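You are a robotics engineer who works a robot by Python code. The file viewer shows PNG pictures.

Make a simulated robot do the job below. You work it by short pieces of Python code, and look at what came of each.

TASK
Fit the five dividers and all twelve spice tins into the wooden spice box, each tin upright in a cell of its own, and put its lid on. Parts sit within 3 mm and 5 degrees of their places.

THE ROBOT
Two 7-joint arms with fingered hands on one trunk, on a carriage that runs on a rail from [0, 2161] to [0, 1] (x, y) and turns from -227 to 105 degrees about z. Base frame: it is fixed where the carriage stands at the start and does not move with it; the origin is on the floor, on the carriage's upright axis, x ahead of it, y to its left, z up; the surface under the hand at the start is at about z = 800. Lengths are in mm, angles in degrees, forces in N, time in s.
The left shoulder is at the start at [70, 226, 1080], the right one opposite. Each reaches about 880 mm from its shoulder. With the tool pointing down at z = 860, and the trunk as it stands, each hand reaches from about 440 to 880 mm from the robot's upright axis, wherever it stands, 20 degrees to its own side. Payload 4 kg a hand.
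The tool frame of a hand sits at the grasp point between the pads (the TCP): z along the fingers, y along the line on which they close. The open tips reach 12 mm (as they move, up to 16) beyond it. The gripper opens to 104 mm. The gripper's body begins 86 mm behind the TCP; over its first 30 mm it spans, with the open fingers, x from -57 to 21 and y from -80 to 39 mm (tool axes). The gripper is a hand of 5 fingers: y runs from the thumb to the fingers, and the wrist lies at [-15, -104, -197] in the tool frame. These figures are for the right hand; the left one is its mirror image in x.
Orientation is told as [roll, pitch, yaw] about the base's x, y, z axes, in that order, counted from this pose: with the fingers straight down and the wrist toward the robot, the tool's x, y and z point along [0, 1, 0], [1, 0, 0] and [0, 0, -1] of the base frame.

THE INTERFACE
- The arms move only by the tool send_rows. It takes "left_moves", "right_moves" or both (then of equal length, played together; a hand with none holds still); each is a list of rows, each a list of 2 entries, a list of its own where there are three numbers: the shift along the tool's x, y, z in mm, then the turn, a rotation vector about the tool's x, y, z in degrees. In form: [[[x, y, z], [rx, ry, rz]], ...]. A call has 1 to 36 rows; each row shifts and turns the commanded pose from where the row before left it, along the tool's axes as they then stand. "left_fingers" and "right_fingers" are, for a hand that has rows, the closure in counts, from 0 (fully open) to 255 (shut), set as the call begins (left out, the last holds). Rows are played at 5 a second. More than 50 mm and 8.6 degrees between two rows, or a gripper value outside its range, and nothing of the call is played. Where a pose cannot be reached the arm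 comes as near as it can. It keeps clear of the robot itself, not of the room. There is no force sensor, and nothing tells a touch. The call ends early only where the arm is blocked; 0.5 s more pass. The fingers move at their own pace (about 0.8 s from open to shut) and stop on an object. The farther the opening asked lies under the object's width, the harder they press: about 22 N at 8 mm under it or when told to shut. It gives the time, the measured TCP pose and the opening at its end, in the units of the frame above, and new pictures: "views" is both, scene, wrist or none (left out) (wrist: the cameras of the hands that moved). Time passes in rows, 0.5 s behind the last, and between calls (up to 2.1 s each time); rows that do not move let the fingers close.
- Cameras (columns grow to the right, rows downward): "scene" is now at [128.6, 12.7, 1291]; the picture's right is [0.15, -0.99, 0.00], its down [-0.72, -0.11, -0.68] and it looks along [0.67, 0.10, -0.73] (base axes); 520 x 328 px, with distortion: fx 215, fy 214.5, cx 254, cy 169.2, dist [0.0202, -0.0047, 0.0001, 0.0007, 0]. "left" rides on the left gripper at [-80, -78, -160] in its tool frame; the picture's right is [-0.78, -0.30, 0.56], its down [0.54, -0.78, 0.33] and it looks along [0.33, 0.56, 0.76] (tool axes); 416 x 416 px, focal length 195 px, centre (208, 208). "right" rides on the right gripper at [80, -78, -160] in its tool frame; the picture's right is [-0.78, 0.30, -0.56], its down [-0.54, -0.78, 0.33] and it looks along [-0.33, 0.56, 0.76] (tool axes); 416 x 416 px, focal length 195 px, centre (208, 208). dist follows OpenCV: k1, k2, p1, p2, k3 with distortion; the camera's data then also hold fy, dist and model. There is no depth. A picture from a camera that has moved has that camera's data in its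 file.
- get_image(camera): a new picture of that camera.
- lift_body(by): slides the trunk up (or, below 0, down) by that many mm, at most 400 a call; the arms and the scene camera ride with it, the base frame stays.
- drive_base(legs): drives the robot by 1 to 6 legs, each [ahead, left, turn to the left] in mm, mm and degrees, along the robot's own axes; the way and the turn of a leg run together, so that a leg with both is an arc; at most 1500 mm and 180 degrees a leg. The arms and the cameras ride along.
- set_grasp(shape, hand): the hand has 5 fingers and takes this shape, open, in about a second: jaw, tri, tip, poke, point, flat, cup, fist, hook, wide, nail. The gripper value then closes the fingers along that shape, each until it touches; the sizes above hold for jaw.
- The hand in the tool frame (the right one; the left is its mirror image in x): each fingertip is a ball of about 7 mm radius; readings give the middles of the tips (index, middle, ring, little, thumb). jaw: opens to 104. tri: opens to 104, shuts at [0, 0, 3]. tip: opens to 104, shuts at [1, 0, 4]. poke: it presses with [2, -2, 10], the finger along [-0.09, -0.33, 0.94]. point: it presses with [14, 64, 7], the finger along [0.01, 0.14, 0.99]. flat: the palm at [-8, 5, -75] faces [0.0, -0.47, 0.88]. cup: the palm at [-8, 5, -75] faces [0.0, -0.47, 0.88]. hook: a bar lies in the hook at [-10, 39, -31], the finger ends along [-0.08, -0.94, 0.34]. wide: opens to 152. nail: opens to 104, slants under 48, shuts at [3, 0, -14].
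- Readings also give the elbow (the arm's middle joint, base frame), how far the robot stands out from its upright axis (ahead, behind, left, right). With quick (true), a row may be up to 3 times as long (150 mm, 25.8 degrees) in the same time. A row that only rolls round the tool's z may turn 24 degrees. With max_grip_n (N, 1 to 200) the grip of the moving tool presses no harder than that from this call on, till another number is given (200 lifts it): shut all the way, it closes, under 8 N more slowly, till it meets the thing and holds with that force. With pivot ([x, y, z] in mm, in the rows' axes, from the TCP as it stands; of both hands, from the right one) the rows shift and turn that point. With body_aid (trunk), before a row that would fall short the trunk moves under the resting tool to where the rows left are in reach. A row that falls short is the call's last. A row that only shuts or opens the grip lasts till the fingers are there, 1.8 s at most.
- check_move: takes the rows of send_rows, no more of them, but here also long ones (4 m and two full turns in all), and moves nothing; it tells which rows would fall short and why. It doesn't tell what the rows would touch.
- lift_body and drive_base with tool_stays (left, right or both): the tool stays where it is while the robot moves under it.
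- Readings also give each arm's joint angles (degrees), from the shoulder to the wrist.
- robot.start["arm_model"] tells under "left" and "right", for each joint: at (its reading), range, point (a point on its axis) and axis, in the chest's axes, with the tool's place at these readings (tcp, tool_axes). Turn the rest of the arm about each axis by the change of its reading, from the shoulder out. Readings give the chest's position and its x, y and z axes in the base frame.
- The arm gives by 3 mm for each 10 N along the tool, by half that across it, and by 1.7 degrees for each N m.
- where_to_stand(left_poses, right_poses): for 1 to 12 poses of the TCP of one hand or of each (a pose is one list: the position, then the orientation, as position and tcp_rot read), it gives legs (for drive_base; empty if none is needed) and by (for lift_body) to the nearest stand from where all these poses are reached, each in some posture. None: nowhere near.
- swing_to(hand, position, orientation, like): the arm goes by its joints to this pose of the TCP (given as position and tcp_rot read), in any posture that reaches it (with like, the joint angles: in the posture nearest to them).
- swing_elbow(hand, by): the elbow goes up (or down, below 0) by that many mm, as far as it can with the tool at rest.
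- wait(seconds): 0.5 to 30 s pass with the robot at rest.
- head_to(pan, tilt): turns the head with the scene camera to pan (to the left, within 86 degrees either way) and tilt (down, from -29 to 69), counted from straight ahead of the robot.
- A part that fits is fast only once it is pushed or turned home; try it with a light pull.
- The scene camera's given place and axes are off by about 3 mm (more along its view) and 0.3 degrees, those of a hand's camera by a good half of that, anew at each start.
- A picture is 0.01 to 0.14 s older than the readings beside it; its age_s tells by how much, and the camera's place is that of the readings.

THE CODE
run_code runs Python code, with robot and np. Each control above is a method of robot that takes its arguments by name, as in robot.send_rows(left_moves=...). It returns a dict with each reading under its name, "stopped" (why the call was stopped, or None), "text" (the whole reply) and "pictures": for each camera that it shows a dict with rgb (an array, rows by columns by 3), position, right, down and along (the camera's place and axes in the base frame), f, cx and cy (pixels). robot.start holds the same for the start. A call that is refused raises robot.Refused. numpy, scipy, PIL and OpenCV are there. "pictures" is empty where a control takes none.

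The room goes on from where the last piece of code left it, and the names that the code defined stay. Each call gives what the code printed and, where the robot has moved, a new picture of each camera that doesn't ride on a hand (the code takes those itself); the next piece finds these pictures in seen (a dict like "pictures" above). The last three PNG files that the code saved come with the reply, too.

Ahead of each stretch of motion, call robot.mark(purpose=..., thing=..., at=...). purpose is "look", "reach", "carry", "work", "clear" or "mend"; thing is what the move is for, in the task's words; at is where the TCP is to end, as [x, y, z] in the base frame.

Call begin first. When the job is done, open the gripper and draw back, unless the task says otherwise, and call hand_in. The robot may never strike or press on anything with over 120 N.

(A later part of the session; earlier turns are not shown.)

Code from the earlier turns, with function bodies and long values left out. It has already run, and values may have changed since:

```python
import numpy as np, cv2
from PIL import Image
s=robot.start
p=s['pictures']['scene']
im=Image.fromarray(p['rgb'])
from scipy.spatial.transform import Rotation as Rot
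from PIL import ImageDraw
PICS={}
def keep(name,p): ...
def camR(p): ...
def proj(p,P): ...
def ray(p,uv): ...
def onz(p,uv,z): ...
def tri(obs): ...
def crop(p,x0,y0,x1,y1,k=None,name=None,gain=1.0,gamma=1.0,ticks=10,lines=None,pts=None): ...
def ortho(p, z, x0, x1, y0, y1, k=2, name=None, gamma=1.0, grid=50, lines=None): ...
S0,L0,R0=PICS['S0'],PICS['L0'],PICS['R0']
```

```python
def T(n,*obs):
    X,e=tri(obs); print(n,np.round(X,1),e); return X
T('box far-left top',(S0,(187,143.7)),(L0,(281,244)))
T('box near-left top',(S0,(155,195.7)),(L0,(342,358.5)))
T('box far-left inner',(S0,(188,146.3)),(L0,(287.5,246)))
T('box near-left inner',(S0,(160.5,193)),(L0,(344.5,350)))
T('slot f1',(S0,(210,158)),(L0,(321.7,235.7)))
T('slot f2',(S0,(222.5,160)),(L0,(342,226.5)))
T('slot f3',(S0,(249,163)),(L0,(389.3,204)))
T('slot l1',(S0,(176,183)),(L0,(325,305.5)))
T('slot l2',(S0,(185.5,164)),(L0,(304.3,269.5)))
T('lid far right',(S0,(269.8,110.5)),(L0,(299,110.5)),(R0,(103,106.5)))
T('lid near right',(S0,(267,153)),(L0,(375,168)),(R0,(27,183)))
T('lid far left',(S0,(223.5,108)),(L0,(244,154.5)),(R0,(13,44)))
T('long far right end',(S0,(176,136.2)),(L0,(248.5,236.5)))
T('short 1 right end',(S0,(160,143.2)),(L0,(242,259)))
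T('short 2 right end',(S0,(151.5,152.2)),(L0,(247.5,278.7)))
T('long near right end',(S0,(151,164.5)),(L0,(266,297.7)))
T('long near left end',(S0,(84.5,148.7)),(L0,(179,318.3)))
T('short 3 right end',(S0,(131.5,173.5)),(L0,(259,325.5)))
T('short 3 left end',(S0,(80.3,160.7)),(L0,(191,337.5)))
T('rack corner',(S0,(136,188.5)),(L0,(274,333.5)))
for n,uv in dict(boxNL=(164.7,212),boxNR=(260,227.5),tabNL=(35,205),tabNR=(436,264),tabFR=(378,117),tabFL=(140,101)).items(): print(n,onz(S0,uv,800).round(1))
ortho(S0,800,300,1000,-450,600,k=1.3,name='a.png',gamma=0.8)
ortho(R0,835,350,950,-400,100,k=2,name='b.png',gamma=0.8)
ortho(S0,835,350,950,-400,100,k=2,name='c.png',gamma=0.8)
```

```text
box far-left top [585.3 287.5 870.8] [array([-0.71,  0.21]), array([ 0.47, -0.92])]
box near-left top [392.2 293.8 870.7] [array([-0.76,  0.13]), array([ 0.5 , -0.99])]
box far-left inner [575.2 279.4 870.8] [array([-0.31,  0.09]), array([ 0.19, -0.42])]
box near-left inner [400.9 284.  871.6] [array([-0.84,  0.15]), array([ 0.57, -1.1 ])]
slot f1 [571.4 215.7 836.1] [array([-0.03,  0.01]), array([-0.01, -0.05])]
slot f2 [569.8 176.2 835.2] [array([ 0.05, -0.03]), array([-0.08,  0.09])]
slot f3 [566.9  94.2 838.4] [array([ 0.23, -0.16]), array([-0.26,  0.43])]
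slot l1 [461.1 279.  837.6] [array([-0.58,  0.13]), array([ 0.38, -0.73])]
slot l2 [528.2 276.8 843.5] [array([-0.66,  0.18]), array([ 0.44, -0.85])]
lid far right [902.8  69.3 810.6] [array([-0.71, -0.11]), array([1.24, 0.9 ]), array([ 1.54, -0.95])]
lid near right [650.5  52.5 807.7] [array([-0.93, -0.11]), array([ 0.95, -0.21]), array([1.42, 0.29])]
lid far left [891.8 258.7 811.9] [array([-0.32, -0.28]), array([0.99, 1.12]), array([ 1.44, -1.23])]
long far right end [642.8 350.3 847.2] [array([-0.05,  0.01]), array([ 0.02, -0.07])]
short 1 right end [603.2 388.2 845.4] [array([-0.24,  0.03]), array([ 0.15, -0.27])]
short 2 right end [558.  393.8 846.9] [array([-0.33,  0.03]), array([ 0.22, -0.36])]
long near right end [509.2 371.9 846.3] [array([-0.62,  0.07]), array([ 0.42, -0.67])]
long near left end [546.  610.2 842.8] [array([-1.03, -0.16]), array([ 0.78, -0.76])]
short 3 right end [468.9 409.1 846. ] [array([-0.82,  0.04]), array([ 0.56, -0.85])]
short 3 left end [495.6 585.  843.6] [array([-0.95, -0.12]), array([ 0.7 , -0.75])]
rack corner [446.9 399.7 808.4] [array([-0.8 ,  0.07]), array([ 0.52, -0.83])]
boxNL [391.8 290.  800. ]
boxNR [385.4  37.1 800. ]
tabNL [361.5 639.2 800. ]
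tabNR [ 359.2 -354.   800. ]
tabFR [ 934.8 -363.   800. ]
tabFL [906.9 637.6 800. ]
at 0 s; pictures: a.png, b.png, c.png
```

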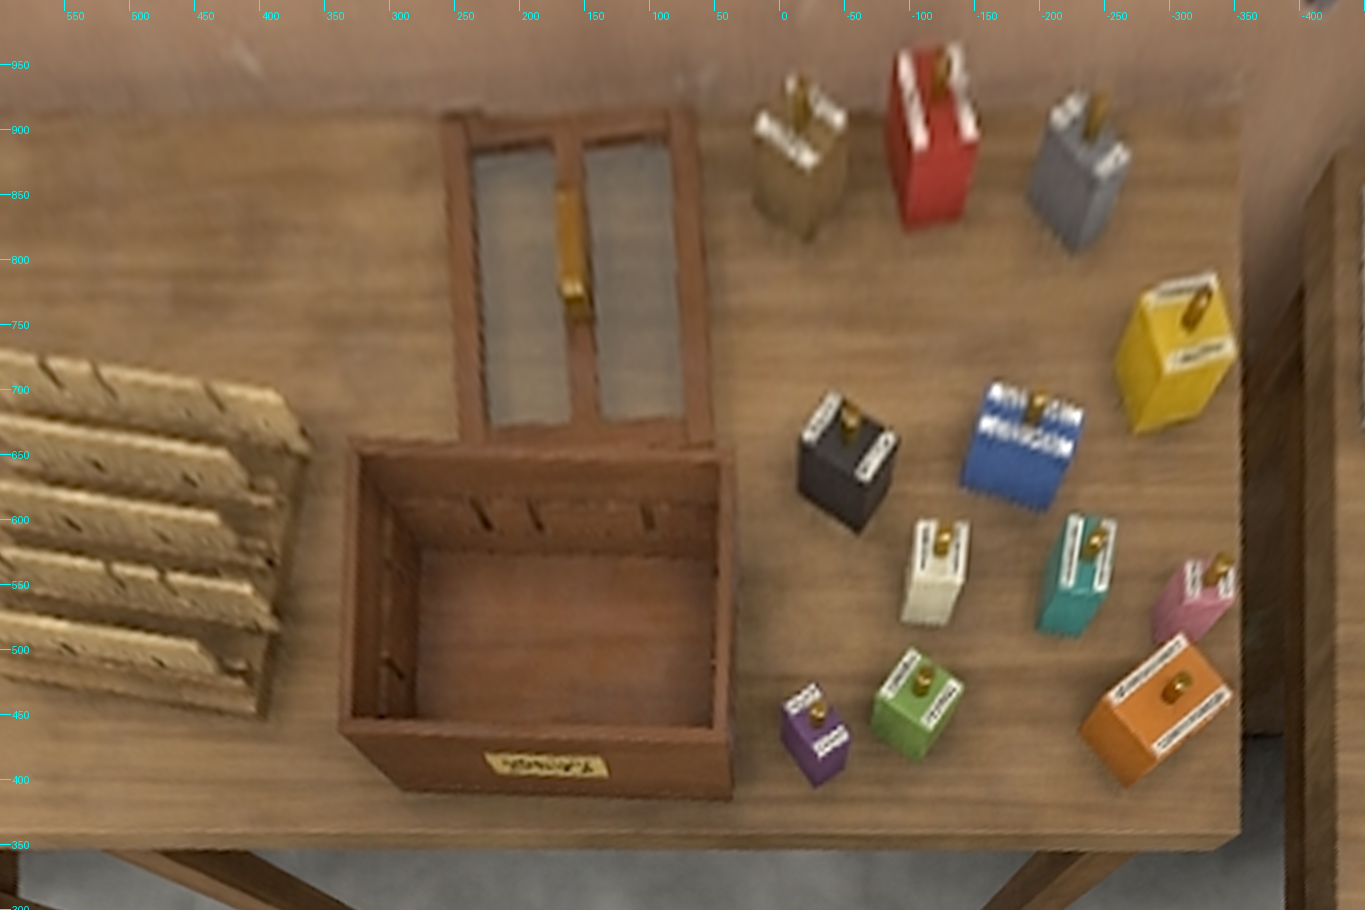

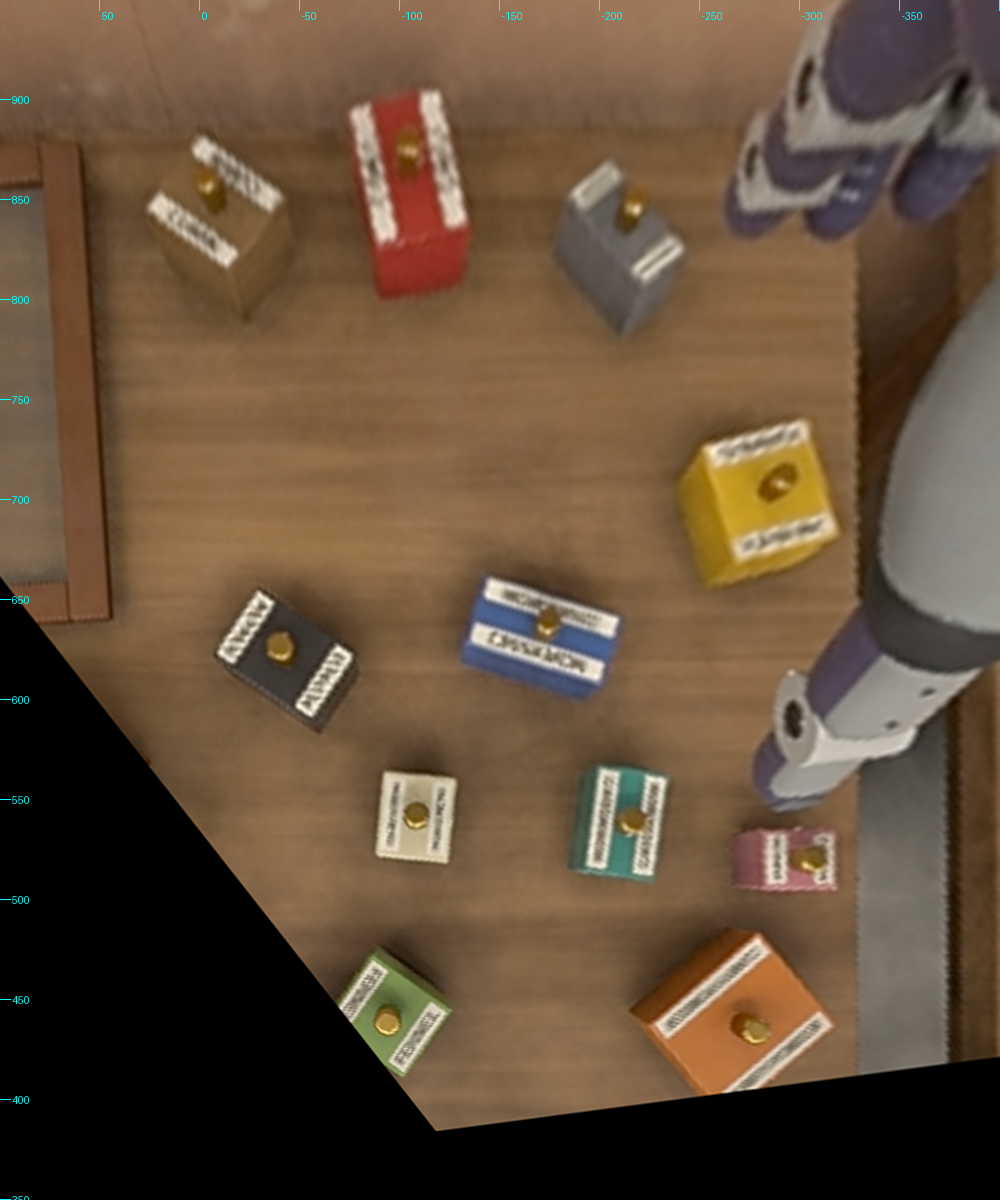

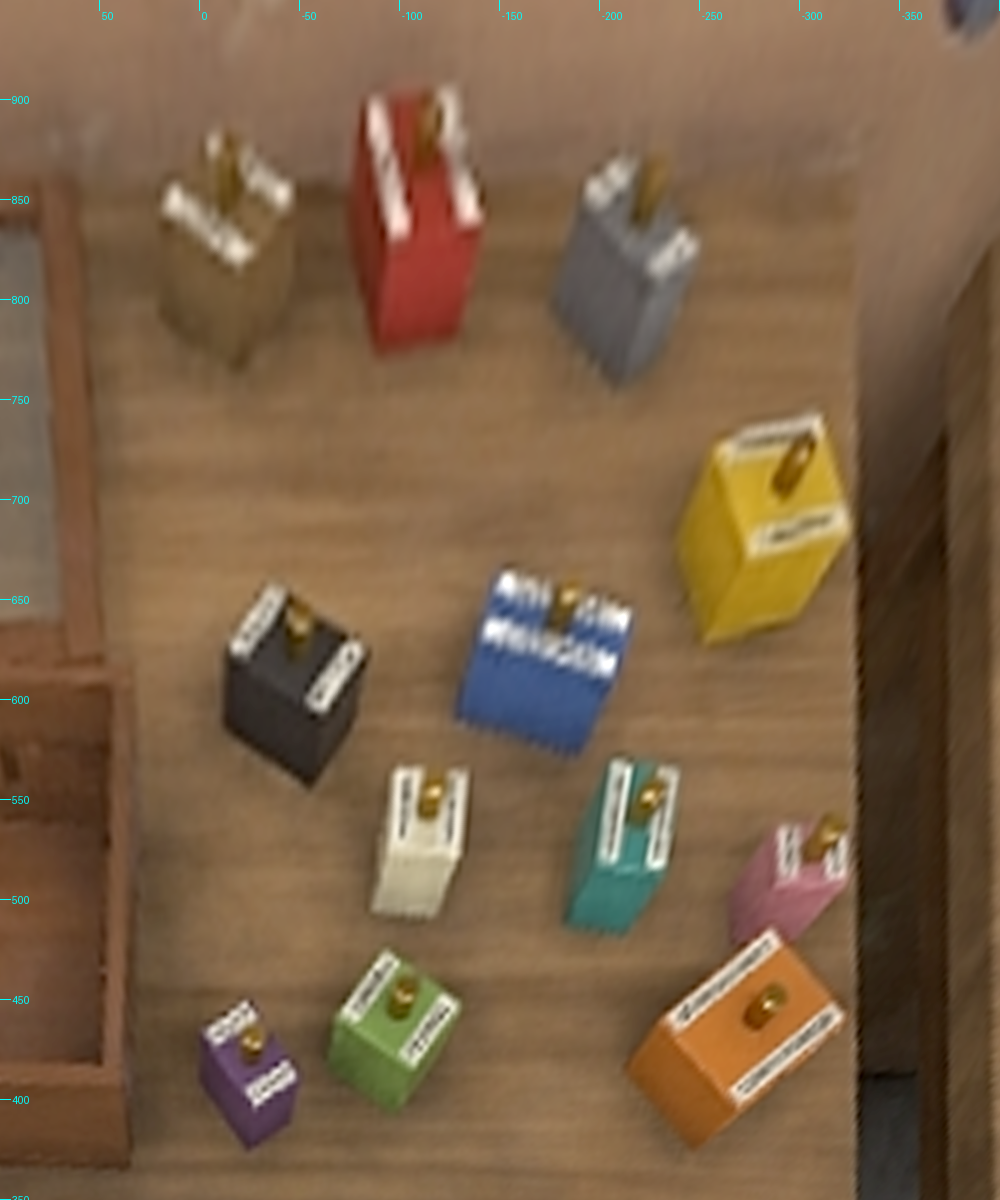

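```python
AM=robot.start['arm_model']
B0=np.array([[0,1,0],[1,0,0],[0,0,-1]],float).T  # columns tool axes
def rpy2R(rpy): return Rot.from_euler('xyz',rpy,degrees=True).as_matrix()@B0
def R2rpy(R): return Rot.from_matrix(R@B0.T).as_euler('xyz',degrees=True)
def rodr(a,t):
    K=np.array([[0,-a[2],a[1]],[a[2],0,-a[0]],[-a[1],a[0],0]]); return np.eye(3)+np.sin(t)*K+(1-np.cos(t))*K@K
def fk(h,q,full=False):
    m=AM[h]; R=np.eye(3); t=np.zeros(3); pts=[];axs=[]
    for i in range(7):
        a=np.array(m['axis'][i]);a=a/np.linalg.norm(a); p=np.array(m['point'][i])
        pts.append(R@p+t); axs.append(R@a)
        Ri=rodr(a,np.radians(q[i]-m['at'][i])); ti=p-Ri@p
        t=R@ti+t; R=R@Ri
    P=R@np.array(m['tcp'])+t; Rt=R@np.array(m['tool_axes']).T
    return (P,Rt,np.array(pts),np.array(axs)) if full else (P,Rt)
def ik(h,P,R,q0,chest=np.array([0.6,0.4,1079.3]),iters=60,center=0.0):
    m=AM[h]; lo,hi=np.array(m['range']).T; q=np.array(q0,float); P=np.array(P)-chest
    for it in range(iters):
        p,r,pts,axs=fk(h,q,True)
        e=np.r_[(P-p)/200,Rot.from_matrix(R@r.T).as_rotvec()]
        J=np.r_[np.cross(axs,p-pts).T/200,axs.T]
        free=np.ones(7,bool)
        for _ in range(3):
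            Jf=J*free
            Ji=Jf.T@np.linalg.inv(Jf@Jf.T+1e-4*np.eye(6))
            dq=Ji@e
            if center:
                u=(q-(lo+hi)/2)/((hi-lo)/2); g=-center*u**5*free
                dq=dq+(np.eye(7)-Ji@Jf)@g
            bad=((q<=lo+1e-6)&(dq<0))|((q>=hi-1e-6)&(dq>0))
            if not (bad&free).any(): break
            free&=~bad
        n=np.abs(dq).max()
        if n>0.3: dq*=0.3/n
        q=np.clip(q+np.degrees(dq*free),lo,hi)
        if n<1e-4: break
    p,r=fk(h,q)
    return q,np.linalg.norm(P-p),np.degrees(np.linalg.norm(Rot.from_matrix(R@r.T).as_rotvec())),np.minimum(q-lo,hi-q).min()
for h in ('left','right'):
    print(h,fk(h,robot.start[h+'_joint angles']))
def yawscan(h,P,dz,step=15):
    out={}
    ch=np.array([0.6,0.4,1079.3+dz])
    q0=ik(h,P,rpy2R([0,0,0]),robot.start[h+'_joint angles'],ch,center=0.3)
    for sg in (1,-1):
        q=q0[0]
        for y in range(0,181*sg,step*sg):
            q,e,a,mg=ik(h,P,rpy2R([0,0,y]),q,ch,center=0.3,iters=40)
            out[y]=('%3d'%mg if e<1 and a<0.5 else '  -')
    return ' '.join(out[y] for y in sorted(out))
print(' '*24,' '.join('%3d'%abs(y) for y in range(-180,181,15)))
for dz in (0,120,240,340):
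    for P in ([660,470,840],[530,490,840],[485,165,840],[485,165,920],[485,95,840]):
        print('L',dz,P,yawscan('left',P,dz))
```

```text
left (array([540.71853515, 313.01505723,  42.47787006]), array([[-1.97215681e-03,  9.99998448e-01, -1.87662152e-04],
       [ 9.99998407e-01,  1.97220982e-03,  4.43060533e-04],
       [ 4.43339956e-04, -1.87058064e-04, -9.99999934e-01]]))
right (array([ 597.93572854, -181.77114359,  -11.63200726]), array([[ 9.74538895e-05,  9.99999663e-01, -8.68835349e-04],
       [ 9.99999676e-01, -9.82154173e-05, -8.76434752e-04],
       [-8.76519789e-04, -8.68809621e-04, -9.99999258e-01]]))
                         180 165 150 135 120 105  90  75  60  45  30  15   0  15  30  45  60  75  90 105 120 135 150 165 180
L 0 [660, 470, 840]   -   -   -   -   -   -   -   -  26  37  46  52  52  50  44  37  30  24  18  14  10   -   -   -   -
L 0 [530, 490, 840]   -   0   0   0   3  10  17  24  32  41  51  49  43  39  37  34  25  18  12   9   6   5   3   1   -
L 0 [485, 165, 840]   9  13  17  23  29  35  38  32  27  21  17  15  14  15  17  15  14  14   5   0   -   -   -   -   -
L 0 [485, 165, 920]   4   8  12  18  24  30  37  32  26  21  17  14  13  14  17  17  16  16  11   3   0   -   -   -   -
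L 0 [485, 95, 840]  10  14  19  25  32  38  38  32  26  22  18  17  17  19  19  17  17  11   3   0   -   -   -   -   -
L 120 [660, 470, 840]   -   -   -   -   -   -   -   -   -  33  47  57  62  59  52  44  36  29  24  21   -   -   -   -   -
L 120 [530, 490, 840]   -   -   3   5   9  15  22  30  38  48  61  55  50  46  44  43  32  24  19  15  13  11  10   3   0
L 120 [485, 165, 840]  15  18  23  28  34  41  45  39  33  28  24  22  21  22  16  11   9   9   4   -   -   -   -   -   -
L 120 [485, 165, 920]  11  15  19  25  31  37  40  34  28  23  19  16  15  16  17  14  13  13   3   0   -   -   -   -   -
L 120 [485, 95, 840]  15  19  24  30  36  43  45  39  33  29  26  24  24  20  14  11  10  10   0   -   -   -   -   -   -
L 240 [660, 470, 840]   -   -   -   -   -   -   -   -   -   -  17  36  46  51  53  52  47  38  20   -   -   -   -   -   -
L 240 [530, 490, 840]   -   -   -   -   -   -   -  30  41  51  64  70  64  60  58  52  40  30  22  22  21  20  24   -   -
L 240 [485, 165, 840]  19  22  26  32  38  44  53  53  47  43  39  37  36  37  28  25  19  13   9   4   1   -   -   -   -
L 240 [485, 165, 920]  16  20  24  29  35  42  49  43  37  32  28  26  25  26  16   8   6   7   6   0   -   -   -   -   -
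L 240 [485, 95, 840]  19  23  28  33  40  47  56  53  47  43  40  39  39  32  26  20  14   9   5   0   -   -   -   -   -
L 340 [660, 470, 840]   -   -   -   -   -   -   -   -   -   -   -   -   -   0   -   -   -   -   -   -   -   -   -   -   -
L 340 [530, 490, 840]   -   -   -   -   -   -   -   -   -  24  40  50  57  62  63  57  51  45  38  33  26   -   -   -   -
L 340 [485, 165, 840]  13  24  29  34  40  47  53  58  62  60  56  54  53  46  39  31  25  19  15  11   8   5   2   1   0
L 340 [485, 165, 920]  20  23  27  32  38  45  54  56  50  46  42  40  39  40  32  27  20  15  10   6   2   0   -   -   -
L 340 [485, 95, 840]  10  20  29  35  40  44  48  52  55  55  53  49  45  38  32  25  20  15  11   8   5   3   2   -   -
at 0 s; pictures: none, as the robot has not moved
```

```python
print(' '*24,' '.join('%3d'%abs(y) for y in range(-180,181,15)))
for dz in (0,100,200):
    for P in ([870,-105,855],[840,-215,855],[700,-285,855],[435,-275,855],[425,-25,855],[435,245,862],[550,245,862],[430,70,862],[545,70,862],[775,160,825],[485,165,890]):
        print('R %3d'%dz,'%-18s'%P,yawscan('right',P,dz))
```

```text
180 165 150 135 120 105  90  75  60  45  30  15   0  15  30  45  60  75  90 105 120 135 150 165 180
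R   0 [870, -105, 855]     -   -   -   -   -   -   -   -   -   -   -   -   -   -   -   -   -   -   -   -   -   -   -   -   -
R   0 [840, -215, 855]     -   -   -   -   -   -   -   -   -   -   -   -   -   -   -   -   -   -   -   -   -   -   -   -   -
R   0 [700, -285, 855]     -   -   -   -   -  11  17  23  29  36  42  45  34  10   -   -   -   -   -   -   -   -   -   -   -
R   0 [435, -275, 855]    11  10   9   9  10  11  12  12  11   7   4   3   5   7  11   -   -   -   -   -   -   -   -   -   -
R   0 [425, -25, 855]     22  18  16  14  14  16  17  20  22  25  21  16  13  11  11  13  17   -   -   -   -   -   -   -   -
R   0 [435, 245, 862]      -   -   -   -   -   -   -   -   -   -   -   -   0   5  10  13  16  13   -   -   -   -   -   -   -
R   0 [550, 245, 862]      -   -   -   -   -   -   -   -   -   -   -   -   1   6  10  12  10   -   -   -   -   -   -   -   -
R   0 [430, 70, 862]      21  15  11   9   9   8   7   8  10  13  16  21  26  23  22  23  26  10   -   -   0   0   -   -   -
R   0 [545, 70, 862]       0   -   -   -   -   1   4   7  11  15  20  25  30  35  39  36  10   -   -   -   -   -   -   -   -
R   0 [775, 160, 825]      -   -   -   -   -   -   -   -   -   -   -   -   -   -   -   -   -   -   -   -   -   -   -   -   -
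R   0 [485, 165, 890]      -   -   -   -   -   -   -   -   -   0   5   9  14  19  24  27  27   1   -   -   -   0   -   -   -
R 100 [870, -105, 855]     -   -   -   -   -   -   -   -   -   -   -   -   -   -   -   -   -   -   -   -   -   -   -   -   -
R 100 [840, -215, 855]     -   -   -   -   -   -   -   -   -   -   -   -   -   -   -   -   -   -   -   -   -   -   -   -   -
R 100 [700, -285, 855]     -   -   -   -   -  19  24  29  36  37  35  37  39  12   -   -   -   -   -   -   -   -   -   -   -
R 100 [435, -275, 855]    17  15  14  14  14  14  15  15  16  12  10   9  10  12  16   -   -   -   -   -   -   -   -   -   -
R 100 [425, -25, 855]     25  21  19  17  17  17  18  20  21  23  24  21  17  16  16  18  21  13   -   -   -   -   -   -   -
R 100 [435, 245, 862]      -   -   -   -   -   -   -   -   -   -   -   -   0   4   9  13  15  15   -   -   -   -   -   -   -
R 100 [550, 245, 862]      -   -   -   -   -   -   -   -   -   -   -   -   0   4   8  11  10   -   -   -   -   -   -   -   -
R 100 [430, 70, 862]      22  17  13  10   8   7   7   8   9  12  15  19  25  25  22  25  30  22   -   0   -   -   -   -   -
R 100 [545, 70, 862]       -   -   -   -   -   0   3   7  10  14  19  23  29  30  32  39  15   -   -   -   -   -   -   -   -
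R 100 [775, 160, 825]      -   -   -   -   -   -   -   -   -   -   -   -   -   -   -   -   -   -   -   -   -   -   -   -   -
R 100 [485, 165, 890]      -   -   -   -   -   -   -   -   -   0   4   8  13  18  23  26  27   3   -   -   0   -   -   -   -
R 200 [870, -105, 855]     -   -   -   -   -   -   -   -   -   -   -   -   -   -   -   -   -   -   -   -   -   -   -   -   -
R 200 [840, -215, 855]     -   -   -   -   -   -   -   -   -   -   -   -   -   -   -   -   -   -   -   -   -   -   -   -   -
R 200 [700, -285, 855]     -   -   -   -   -   -  18  38  38  33  29  30  40  10   -   -   -   -   -   -   -   -   -   -   -
R 200 [435, -275, 855]    22  20  19  19  18  18  19  20  21  10   1   -   0   9  21   6   -   -   -   -   -   -   -   -   -
R 200 [425, -25, 855]     27  23  20  18  17  17  18  19  20  22  21  19   9   2   2  10  22  16   0   -   -   -   -   -   -
R 200 [435, 245, 862]      -   -   -   -   -   -   -   -   -   -   -   -   0   3   8  12  13  12   -   -   -   -   -   -   -
R 200 [550, 245, 862]      -   -   -   -   -   -   -   -   -   -   -   -   -   1   5   7   4   -   -   -   -   -   -   -   -
R 200 [430, 70, 862]      18  14  10   8   6   6   6   8   9  12  15  19  19  12   8  11  22  23   1   0   -   -   -   -   -
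R 200 [545, 70, 862]       -   -   -   -   -   -   0   4   8  12  17  21  22  19  20  30  20   -   -   -   -   -   -   -   -
R 200 [775, 160, 825]      -   -   -   -   -   -   -   -   -   -   -   -   -   -   -   -   -   -   -   -   -   -   -   -   -
R 200 [485, 165, 890]      -   -   -   -   -   -   -   -   -   0   3   7  12  17  22  25  25   3   -   -   -   -   -   -   -
at 0 s; pictures: none, as the robot has not moved
```

```python
def plane_img(p,O,U,V,ur,vr,k=4,gamma=0.8,gain=1,tick=10):
    us=ur[0]+(np.arange(int((ur[1]-ur[0])*k))+0.5)/k; vs=vr[1]-(np.arange(int((vr[1]-vr[0])*k))+0.5)/k
    P=np.array(O,float)+us[None,:,None]*np.array(U,float)+vs[:,None,None]*np.array(V,float)
    uv=proj(p,P).astype(np.float32)
    a=cv2.remap(p['rgb'],uv[...,0],uv[...,1],cv2.INTER_CUBIC)
    a=(255*np.clip(gain*a/255.,0,1)**gamma).astype(np.uint8)
    im=Image.fromarray(a); d=ImageDraw.Draw(im)
    if tick:
        for u in range(int(np.ceil(ur[0]/tick)*tick),int(ur[1])+1,tick):
            c=(u-ur[0])*k-0.5; d.line([c,0,c,6],fill=(0,255,255)); d.text((c+2,5),str(u),fill=(0,255,255))
        for v in range(int(np.ceil(vr[0]/tick)*tick),int(vr[1])+1,tick):
            r=(vr[1]-v)*k-0.5; d.line([0,r,6,r],fill=(0,255,255)); d.text((8,r-5),str(v),fill=(0,255,255))
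    return im
def stack(ims,name,horiz=False):
    if horiz:
        o=Image.new('RGB',(sum(i.width+4 for i in ims),max(i.height for i in ims)));x=0
        for i in ims:o.paste(i,(x,0));x+=i.width+4
    else:
        o=Image.new('RGB',(max(i.width for i in ims),sum(i.height+4 for i in ims)));y=0
        for i in ims:o.paste(i,(0,y));y+=i.height+4
    if name:o.save(name)
    return o
ends=[((116.5,123.5),(176,136.2)),((114.5,133),(160,143.2)),((104.3,141.8),(151.5,152.2)),((84.5,148.7),(151,164.5)),((80.3,160.7),(131.5,173.5))]
ims=[]
for a,b in ends:
    A=onz(S0,a,846);B=onz(S0,b,846);U=(B-A)/np.linalg.norm(B-A);C=(A+B)/2
    print(C.round(1),np.linalg.norm(B-A).round(1),np.degrees(np.arctan2(U[0],-U[1])).round(1))
    n=np.array([-U[1],U[0],0])
    ims.append(plane_img(S0,np.r_[C[:2],0]-3*n,U,[0,0,1],(-135,135),(800,855),k=4))
stack(ims,'a.png')
A=onz(S0,(188,146.3),871);B=onz(S0,(267.5,156.3),871);C=onz(S0,(257.5,208),871);D=onz(S0,(160.5,193),871)
print(A,B,C,D)
U=(B-A)/np.linalg.norm(B-A);n=np.array([-U[1],U[0],0])
ims=[plane_img(S0,np.r_[((A+B)/2)[:2],0]-6*n,U,[0,0,1],(-135,135),(795,880),k=4,gamma=0.6),
plane_img(S0,np.r_[((A+D)/2)[:2],0]+6*U,n,[0,0,1],(-135,135),(795,880),k=4,gamma=0.6)]
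stack(ims,'b.png')
```

```text
[661.8 466.9 846. ] 234.2 -8.6
[615.9 472.6 846. ] 173.2 -8.6
[570.7 478.5 846. ] 171.3 -7.7
[526.4 486.4 846. ] 234.1 -8.0
[481.5 492.9 846. ] 173.6 -8.0
[575.57822909 278.4888118  871.        ] [568.73369867  41.72904994 871.        ] [395.40405664  45.59448275 871.        ] [402.12184851 282.62591775 871.        ]
at 0 s; pictures: a.png, b.png
```

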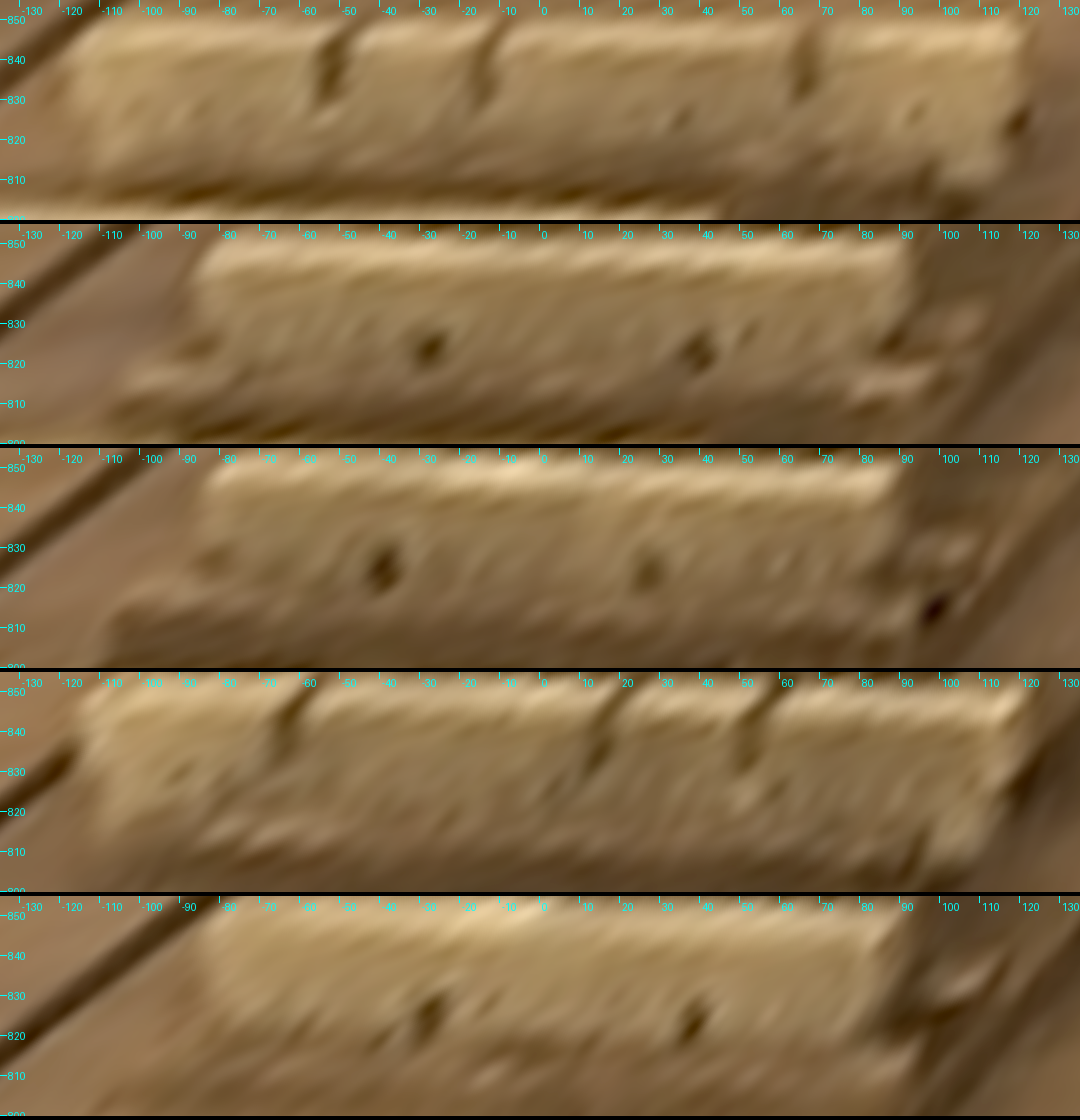

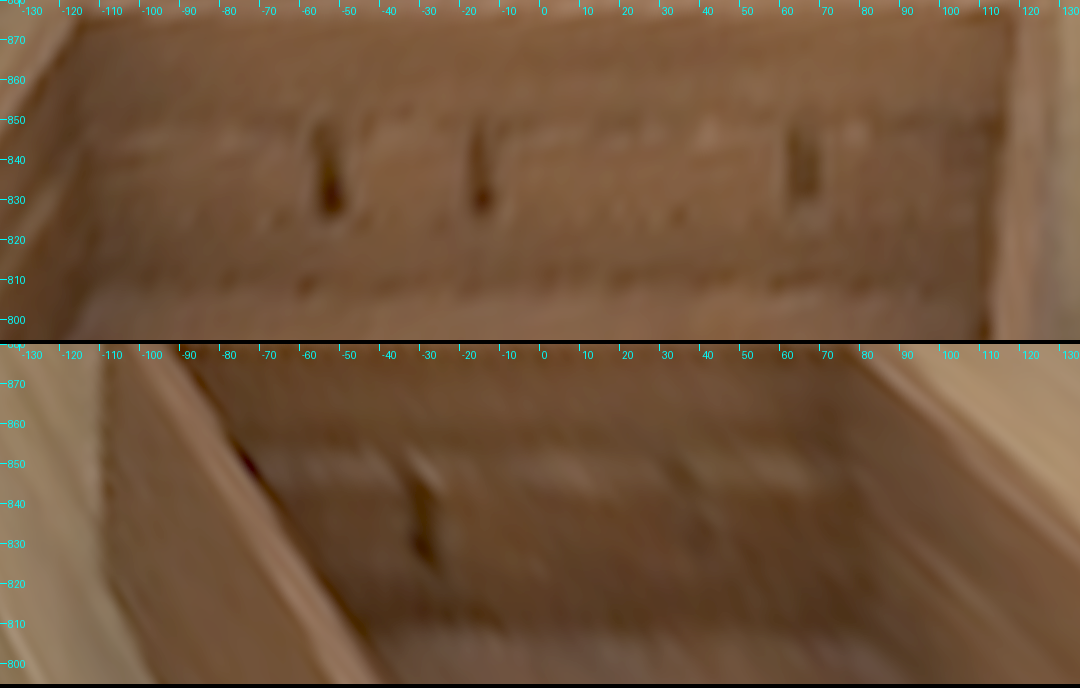

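```python
def rows_from(P0,R0_,poses):
    rows=[];P=np.array(P0,float);R=R0_
    for Pn,Rn in poses:
        rows.append([[float(x) for x in R.T@(np.array(Pn)-P)],[float(x) for x in Rot.from_matrix(R.T@Rn).as_rotvec(degrees=True)]])
        P=np.array(Pn,float);R=Rn
    return rows
CMD={h:(np.array(robot.start[h+'_position']),rpy2R([0,0,0])) for h in('left','right')}
def Y(y): return rpy2R([0,0,y])
def chk(h,seq,dz=0,head=0,by=0):
    Rz=Rot.from_euler('z',-head,degrees=True).as_matrix()
    poses=[(Rz@(np.array(s[:3],float)-[0,by,dz]),Rz@Y(s[3])) for s in seq]
    r=robot.check_move(**{h+'_moves':rows_from(*CMD[h],poses)})
    return r
r=chk('left',[(661,460,920,-8),(661,460,836,-8),(661,460,920,-8),(528,155,920,-1),(528,155,836,-1),(528,155,920,-1),(526,490,920,-8),(526,490,836,-8),(526,490,920,-8),(490,330,920,-95),(461,165,920,-181),(461,165,836,-181)])
print(r)
for dz in (0,100,200,280):
    r=chk('left',[(616,472,920,-8),(616,472,836,-8),(616,472,920,-8),(485,95,920,89),(485,95,836,89),(485,95,920,89),(481,492,920,-8),(481,492,836,-8),(481,492,920,-8),(485,215,920,89),(485,215,836,89)],dz)
    print(dz,r['text'])
```

```text
{'stopped': None, 'text': 'every row is in reach\nleft fingertips at the last pose, as now bent (base frame): [[403.0, 172.0, 833.0], [402.0, 155.0, 832.0], [401.0, 138.0, 836.0], [404.0, 123.0, 855.0], [520.0, 164.0, 834.0]]', 'every row is in reach': '', 'left fingertips at the last pose, as now bent (base frame)': [[403.0, 172.0, 833.0], [402.0, 155.0, 832.0], [401.0, 138.0, 836.0], [404.0, 123.0, 855.0], [520.0, 164.0, 834.0]], 'pictures': {}}
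0 every row is in reach
left fingertips at the last pose, as now bent (base frame): [[492.0, 273.0, 833.0], [475.0, 274.0, 832.0], [458.0, 275.0, 836.0], [443.0, 273.0, 855.0], [484.0, 156.0, 834.0]]
100 every row is in reach
left fingertips at the last pose, as now bent (base frame): [[492.0, 273.0, 733.0], [475.0, 274.0, 732.0], [458.0, 276.0, 736.0], [443.0, 273.0, 755.0], [484.0, 156.0, 734.0]]
200 every row is in reach
left fingertips at the last pose, as now bent (base frame): [[492.0, 273.0, 633.0], [475.0, 274.0, 632.0], [458.0, 276.0, 636.0], [443.0, 273.0, 655.0], [484.0, 156.0, 634.0]]
280 every row is in reach
left fingertips at the last pose, as now bent (base frame): [[492.0, 273.0, 553.0], [475.0, 274.0, 552.0], [458.0, 276.0, 556.0], [443.0, 273.0, 575.0], [484.0, 156.0, 554.0]]
at 0 s; pictures: scene
```

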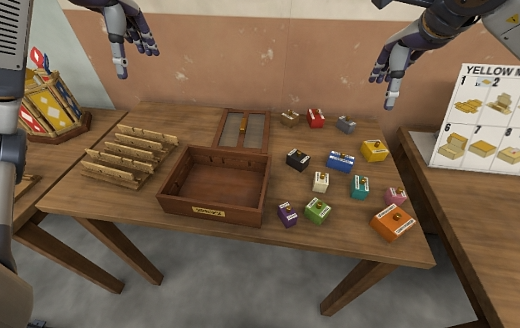

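```python
def follow(h,seq,q,dz=0,head=0,by=0,verbose=True,n=6):
    Rz=Rot.from_euler('z',-head,degrees=True).as_matrix(); ch=np.array([0.6,0.4,1079.3+dz]); prev=None;res=[]
    for s in seq:
        s=np.array(s,float); worst=99;we=0
        for t in (np.linspace(0,1,n+1)[1:] if prev is not None else [1]):
            u=s if prev is None else prev+(s-prev)*t
            q,e,a,mg=ik(h,Rz@(u[:3]-[0,by,0]),Rz@Y(u[3]),q,ch,center=0.3,iters=15)
            worst=min(worst,mg);we=max(we,e,a)
        prev=s
        el=Rz.T@(fk(h,q,True)[2][3]+ch)+[0,by,0]
        if verbose: print(s,'q',q.round(0),'mg %.0f err %.1f'%(worst,we),'elbow',el.round(0))
        res.append((worst,we))
    return q,res
for dz in (0,120):
    print(dz)
    follow('left',[(540,313,1122,0),(661,460,836,-8),(528,155,836,-1),(526,490,836,-8),(461,165,900,-181),(616,472,836,-8),(485,95,900,89),(571,478,836,-8),(485,176,900,-91),(481,492,836,-8),(485,215,900,89)],robot.start['left_joint angles'],dz,n=10)
```

```text
0
[ 540.  313. 1122.    0.] q [106.  60. -67. 102.  81. -96.  39.] mg 19 err 0.0 elbow [ 247.  511. 1136.]
[661. 460. 836.  -8.] q [ 68.  61. -64.  72.  78. -56.   0.] mg 26 err 0.0 elbow [ 240.  515. 1021.]
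[528. 155. 836.  -1.] q [ 74.  49. -80. 121.  45. -81.  72.] mg 23 err 0.0 elbow [ 301.  468. 1015.]
[526. 490. 836.  -8.] q [ 54.  86. -60.  98.  84. -48.   5.] mg 22 err 0.0 elbow [ 109.  564. 1064.]
[ 461.  165.  900. -181.] q [  98.   33.  -98.   88.  127. -108. -123.] mg 7 err 0.0 elbow [ 363.  396. 1116.]
[616. 472. 836.  -8.] q [ 60.  69. -57.  82.  78. -56.   2.] mg 10 err 0.0 elbow [ 196.  536. 1019.]
[485.  95. 900.  89.] q [ 121.    8. -124.   98.  110.  -96.  164.] mg 8 err 0.0 elbow [ 366.  256. 1245.]
[571. 478. 836.  -8.] q [ 66.  78. -69.  91.  82. -50.   5.] mg 15 err 0.0 elbow [ 153.  555. 1050.]
[485. 176. 900. -91.] q [ 70.  54. -60. 105. 107. -78. -44.] mg 37 err 0.0 elbow [ 274.  491. 1015.]
[481. 492. 836.  -8.] q [ 43.  95. -55. 106.  87. -41.   6.] mg 33 err 0.0 elbow [  69.  565. 1098.]
[485. 215. 900.  89.] q [ 119.   30. -123.  109.   96. -101.  159.] mg 10 err 0.0 elbow [ 341.  380. 1218.]
120
[ 540.  313. 1122.    0.] q [ 78.  65. -53. 113.  69. -89.  42.] mg 26 err 0.0 elbow [ 228.  527. 1177.]
[661. 460. 836.  -8.] q [ 53.  55. -58.  64.  75. -45.  -5.] mg 33 err 0.0 elbow [ 243.  495. 1084.]
[528. 155. 836.  -1.] q [ 46.  44. -66. 114.  25. -76.  64.] mg 30 err 0.0 elbow [ 260.  448. 1024.]
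[526. 490. 836.  -8.] q [ 35.  79. -55.  92.  77. -34.   5.] mg 29 err 0.0 elbow [ 125.  557. 1142.]
[ 461.  165.  900. -181.] q [  83.   32.  -97.   86.  115. -101. -127.] mg 14 err 0.0 elbow [ 366.  391. 1162.]
[616. 472. 836.  -8.] q [ 42.  61. -47.  75.  72. -46.  -2.] mg 17 err 0.0 elbow [ 198.  517. 1078.]
[485.  95. 900.  89.] q [  99.   10. -119.   96.   91.  -99.  171.] mg 1 err 0.0 elbow [ 405.  269. 1243.]
[571. 478. 836.  -8.] q [ 51.  73. -68.  84.  78. -36.   4.] mg 10 err 0.0 elbow [ 166.  545. 1130.]
[485. 176. 900. -91.] q [ 52.  52. -57. 102.  97. -72. -52.] mg 42 err 0.0 elbow [ 254.  482. 1070.]
[481. 492. 836.  -8.] q [ 19.  87. -45.  99.  77. -28.   9.] mg 38 err 0.0 elbow [  94.  564. 1173.]
[485. 215. 900.  89.] q [  94.   32. -113.  107.   77. -104.  164.] mg 7 err 0.0 elbow [ 367.  392. 1213.]
at 0 s; pictures: none, as the robot has not moved
```

```python
from scipy.interpolate import CubicSpline
LOG=[]; LAST={}
def meas(r,h): return np.array(r[h+'_position'],float),rpy2R(r[h+'_tcp_rot'])
def status(r,h):
    P,R=meas(r,h); Pc,Rc=CMD[h]
    print('t',r['t'],'stopped',r['stopped'],'|',h,'pos',P,'rot',r[h+'_tcp_rot'],'open',r[h+'_opening'],'| meas-cmd',(P-Pc).round(1),Rot.from_matrix(R@Rc.T).as_rotvec(degrees=True).round(2),'| q',np.round(r[h+'_joint angles']))
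def path(h,wps,v=45,w=8.0,blend=25,ease=True,start=None):
    """wps: list of (P,R); straight legs with rounded corners, sampled into rows"""
    P0,R0_=start or CMD[h]
    Ps=[np.array(P0,float)]+[np.array(p,float) for p,_ in wps]; Rs=[R0_]+[r for _,r in wps]
    vs=v if np.ndim(v) else [v]*len(wps)
    T=[0]
    for i in range(len(wps)):
        T.append(T[-1]+max(np.linalg.norm(Ps[i+1]-Ps[i])/vs[i],np.degrees(Rot.from_matrix(Rs[i].T@Rs[i+1]).magnitude())/w,1e-3))
    T=np.array(T)
    def at(t):
        t=min(max(t,0),T[-1]); i=min(np.searchsorted(T,t,side='right')-1,len(wps)-1); f=(t-T[i])/(T[i+1]-T[i])
        return Ps[i]+f*(Ps[i+1]-Ps[i]), Rs[i]@Rot.from_rotvec(f*Rot.from_matrix(Rs[i].T@Rs[i+1]).as_rotvec()).as_matrix()
    hw=0.6 if ease else 0.0
    n=int(np.ceil(T[-1]+2*hw-1e-6)); out=[]
    for k in range(1,n+1):
        t=-hw+(T[-1]+2*hw)*k/n
        smp=[at(t+d) for d in np.linspace(-hw,hw,9)]
        out.append((np.mean([s[0] for s in smp],0),Rot.from_matrix(np.array([s[1] for s in smp])).mean().as_matrix()))
    out[-1]=(Ps[-1],Rs[-1])
    return out
def play(h,poses,fingers=None,views='none',grip=None,check=True,quiet=False):
    global LAST
    r=None
    for k in range(0,len(poses),36):
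        ps=poses[k:k+36]
        rows=rows_from(*CMD[h],ps)
        if check:
            c=robot.check_move(**{h+'_moves':rows})
            if 'every row is in reach' not in c['text']:
                print(c['text']); raise RuntimeError('not in reach')
        kw={h+'_moves':rows,'views':views}
        if fingers is not None: kw[h+'_fingers']=int(fingers)
        if grip is not None: kw['max_grip_n']=grip
        r=robot.send_rows(**kw)
        CMD[h]=ps[-1]; LAST=r; LOG.append((h,CMD[h],{k:v for k,v in r.items() if k!='pictures'}))
        if not quiet: status(r,h)
        if r['stopped']: print(r['text']); raise RuntimeError('stopped')
    return r
def go(h,wps,fingers=None,grip=None,**kw):
    wps=[(np.array(w[:3],float),Y(w[3])) if len(w)==4 else w for w in wps]
    return play(h,path(h,wps,**kw),fingers,grip=grip)
def snap(cam,name):
    p=keep(name,robot.get_image(camera=cam)['pictures'][cam]); p['cam']=cam
    p['read']={k:v for k,v in LAST.items() if k not in('pictures','text')}
    return p
S0['cam']='scene';L0['cam']='left';R0['cam']='right'
def cnt(mm): return int(round(255*(1-mm/104)))
robot.mark(purpose='reach',thing='first long divider',at=[660,459,836])
r=robot.set_grasp(shape='tri',hand='left'); print(r['left_fingertips'],r['left_opening'])
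r=go('left',[(660,459,905,-8.3)],fingers=cnt(26))
print(r['text'])
L1=snap('left','L1');S1=snap('scene','S1')
crop(L1,0,0,416,416,k=3,name='a.png',ticks=20,gamma=0.8)
crop(S1,40,20,300,240,k=5,name='b.png',ticks=20,gamma=0.8)
```

```text
[[-8.3, 57.7, 3.1], [8.5, 59.0, 3.9], [24.9, -8.7, -49.7], [37.1, -8.8, -55.1], [-0.5, -58.5, 2.3]] 102.3
t 3.0 stopped None | left pos [660.4 458.2 904.5] rot [-0.1, -0.2, -7.8] open 23.5 | meas-cmd [ 0.4 -0.8 -0.5] [-0.13 -0.18  0.5 ] | q [ 62.  56. -38.  73.  67. -74.  -2.]
t: 3.0
left_position: [660.4, 458.2, 904.5]
left_tcp_rot: [-0.1, -0.2, -7.8]
left_opening: 23.5
left_shape: tri
left_fingertips: [[-9.0, 19.7, 4.6], [8.9, 19.7, 3.7], [25.2, -7.3, -55.6], [35.9, -9.1, -62.3], [0.3, -20.7, 3.8]]
left_joint angles: [61.9, 55.5, -38.0, 72.9, 66.9, -73.7, -2.3]
left_elbow: [255.5, 499.3, 995.6]
right_position: [597.8, -181.6, 1069.0]
right_tcp_rot: [0.1, -0.1, 0.1]
right_opening: 103.6
right_shape: jaw
right_fingertips: [[7.4, 58.4, 2.2], [-10.8, 58.7, 3.9], [-28.1, 59.1, 0.0], [-43.2, 57.1, -18.5], [-0.7, -58.9, 1.5]]
right_joint angles: [94.6, 39.9, -62.9, 97.6, -113.6, 97.6, -129.8]
right_elbow: [342.0, -429.7, 1102.6]
left joints allow a turn about the tool's z of: [60.0, -130.0]
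trunk travel left (down, up): [-575.0, 365.0]
robot x, y, heading: [-1.4, 4.2, 0.1]
stands out: [720.0, 228.0, 2380.0, 508.0]
chest position: [0.3, -0.2, 1077.4]
chest axes: [[1.0, 0.0, 0.0002], [0.0, 1.0, 0.0001], [-0.0002, -0.0001, 1.0]]
head pan, tilt: [8.7, 47.1]
at 3 s; pictures: scene, a.png, b.png
```

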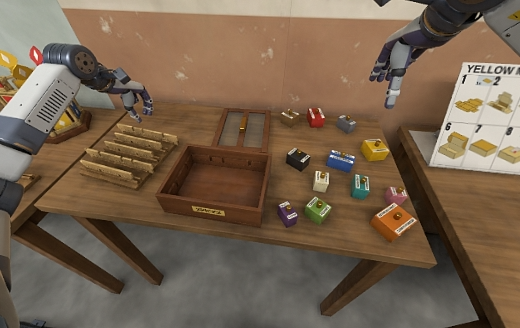

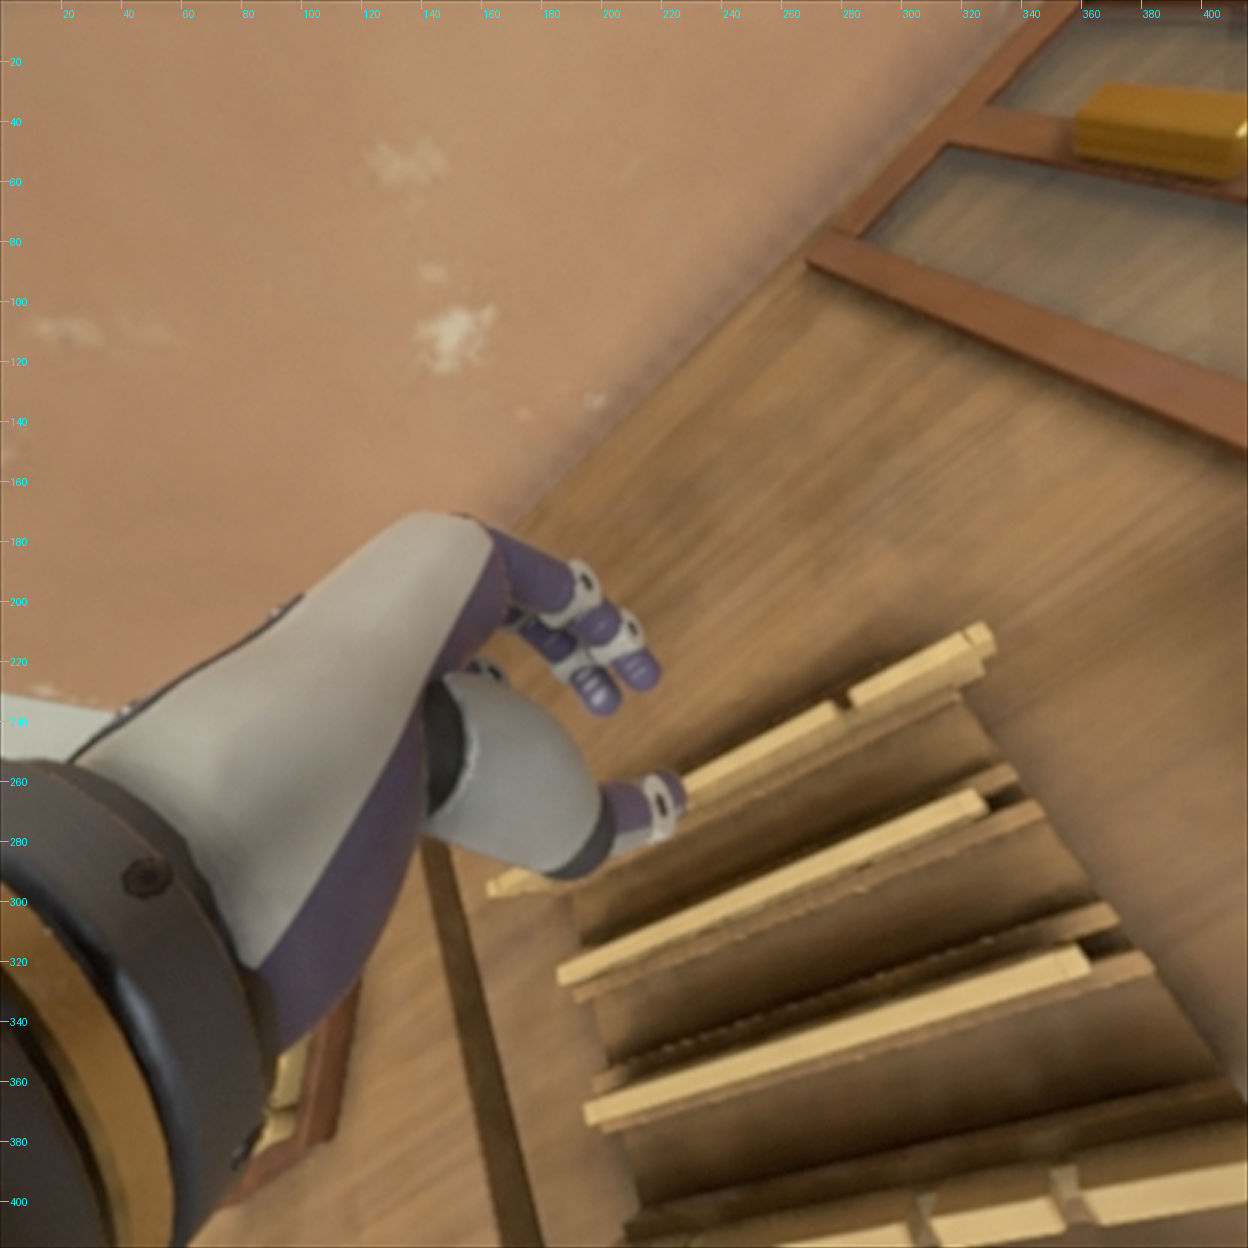

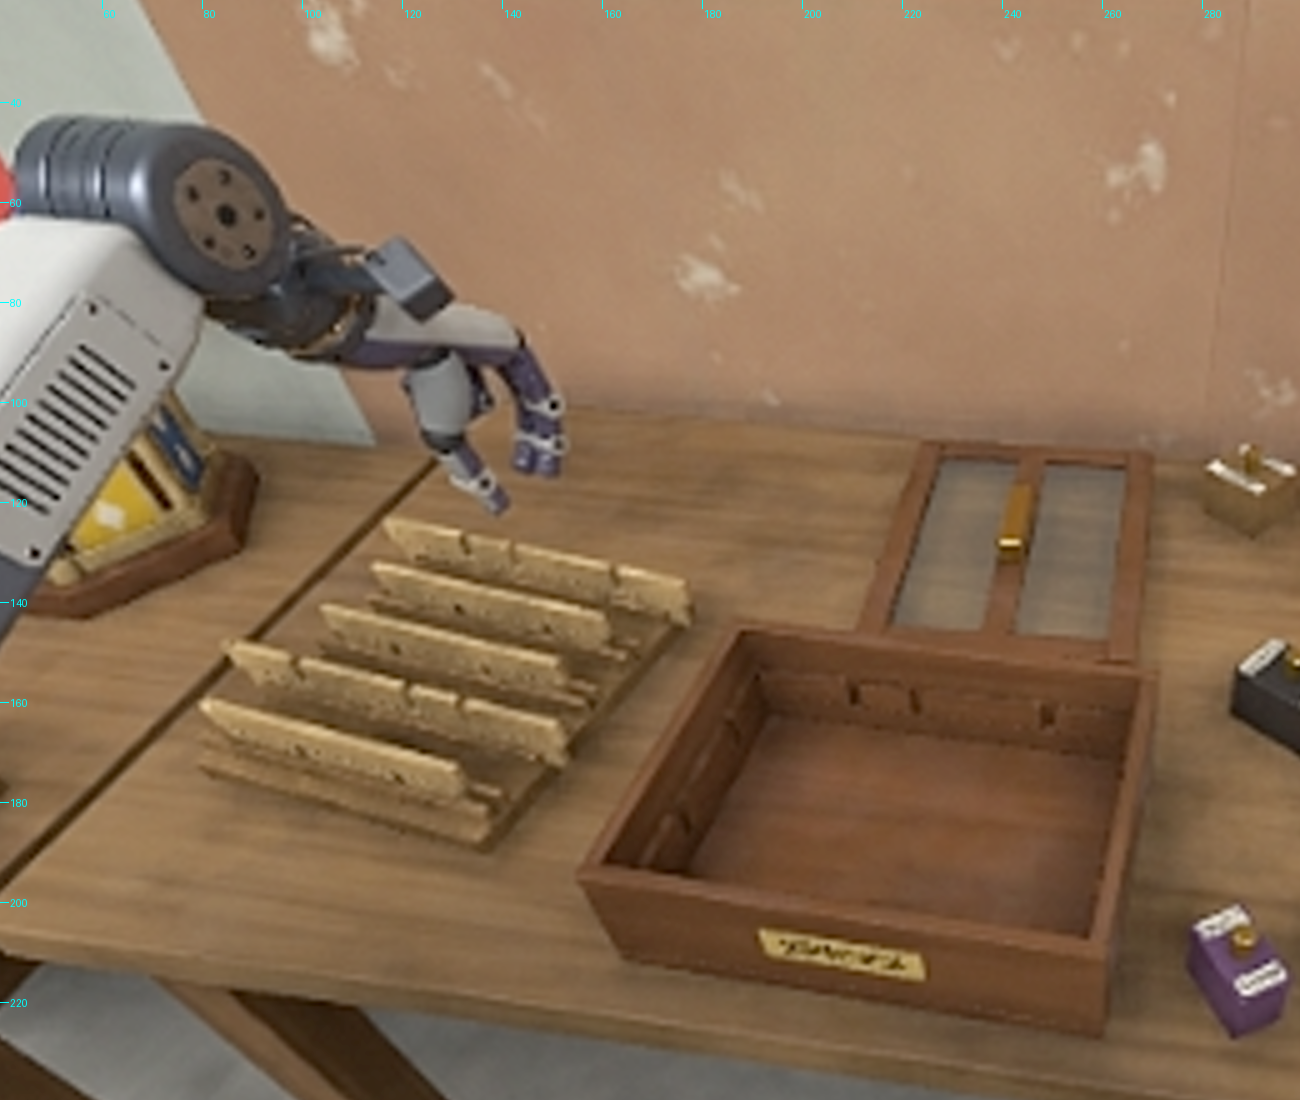

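```python
def campose_in_tool(p,h):
    P,R=meas(p['read'],h) if 'read' in p else meas(robot.start,h)
    return (R.T@(p['position']-P)).round(2),(camR(p)@R).round(4)
print(campose_in_tool(L0,'left'));print(campose_in_tool(L1,'left'));print(campose_in_tool(R0,'right'))
print({k:v for k,v in S1.items() if k not in('rgb','read')})
crop(L1,260,195,400,345,name='a.png',gamma=0.8)
crop(L1,150,270,416,416,name='b.png',gamma=0.8)
ortho(L1,846,490,690,340,610,k=5,name='c.png',grid=10)
```

```text
(array([ -80.27,  -76.56, -160.13]), array([[-0.7763, -0.2984,  0.5551],
       [ 0.5356, -0.7768,  0.3314],
       [ 0.3323,  0.5547,  0.7629]]))
(array([ -80.67,  -77.15, -158.83]), array([[-0.7744, -0.2984,  0.5578],
       [ 0.5376, -0.7751,  0.332 ],
       [ 0.3333,  0.557 ,  0.7608]]))
(array([  80.72,  -77.38, -160.79]), array([[-0.7759,  0.2966, -0.5567],
       [-0.5342, -0.7784,  0.3297],
       [-0.3356,  0.5532,  0.7624]]))
{'position': array([ 128.4,   12.5, 1287.9]), 'right': array([ 1.517e-01, -9.884e-01, -1.000e-04]), 'down': array([-0.7245, -0.1112, -0.6803]), 'along': array([ 0.6724,  0.1032, -0.733 ]), 'f': 215.0, 'cx': 254.0, 'cy': 169.2, 'fy': 214.5, 'dist': array([ 0.0202, -0.0047,  0.0001,  0.0007,  0.    ]), 'model': 'radial', 'age_s': 0.037, 'cam': 'scene'}
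at 3 s; pictures: a.png, b.png, c.png
```

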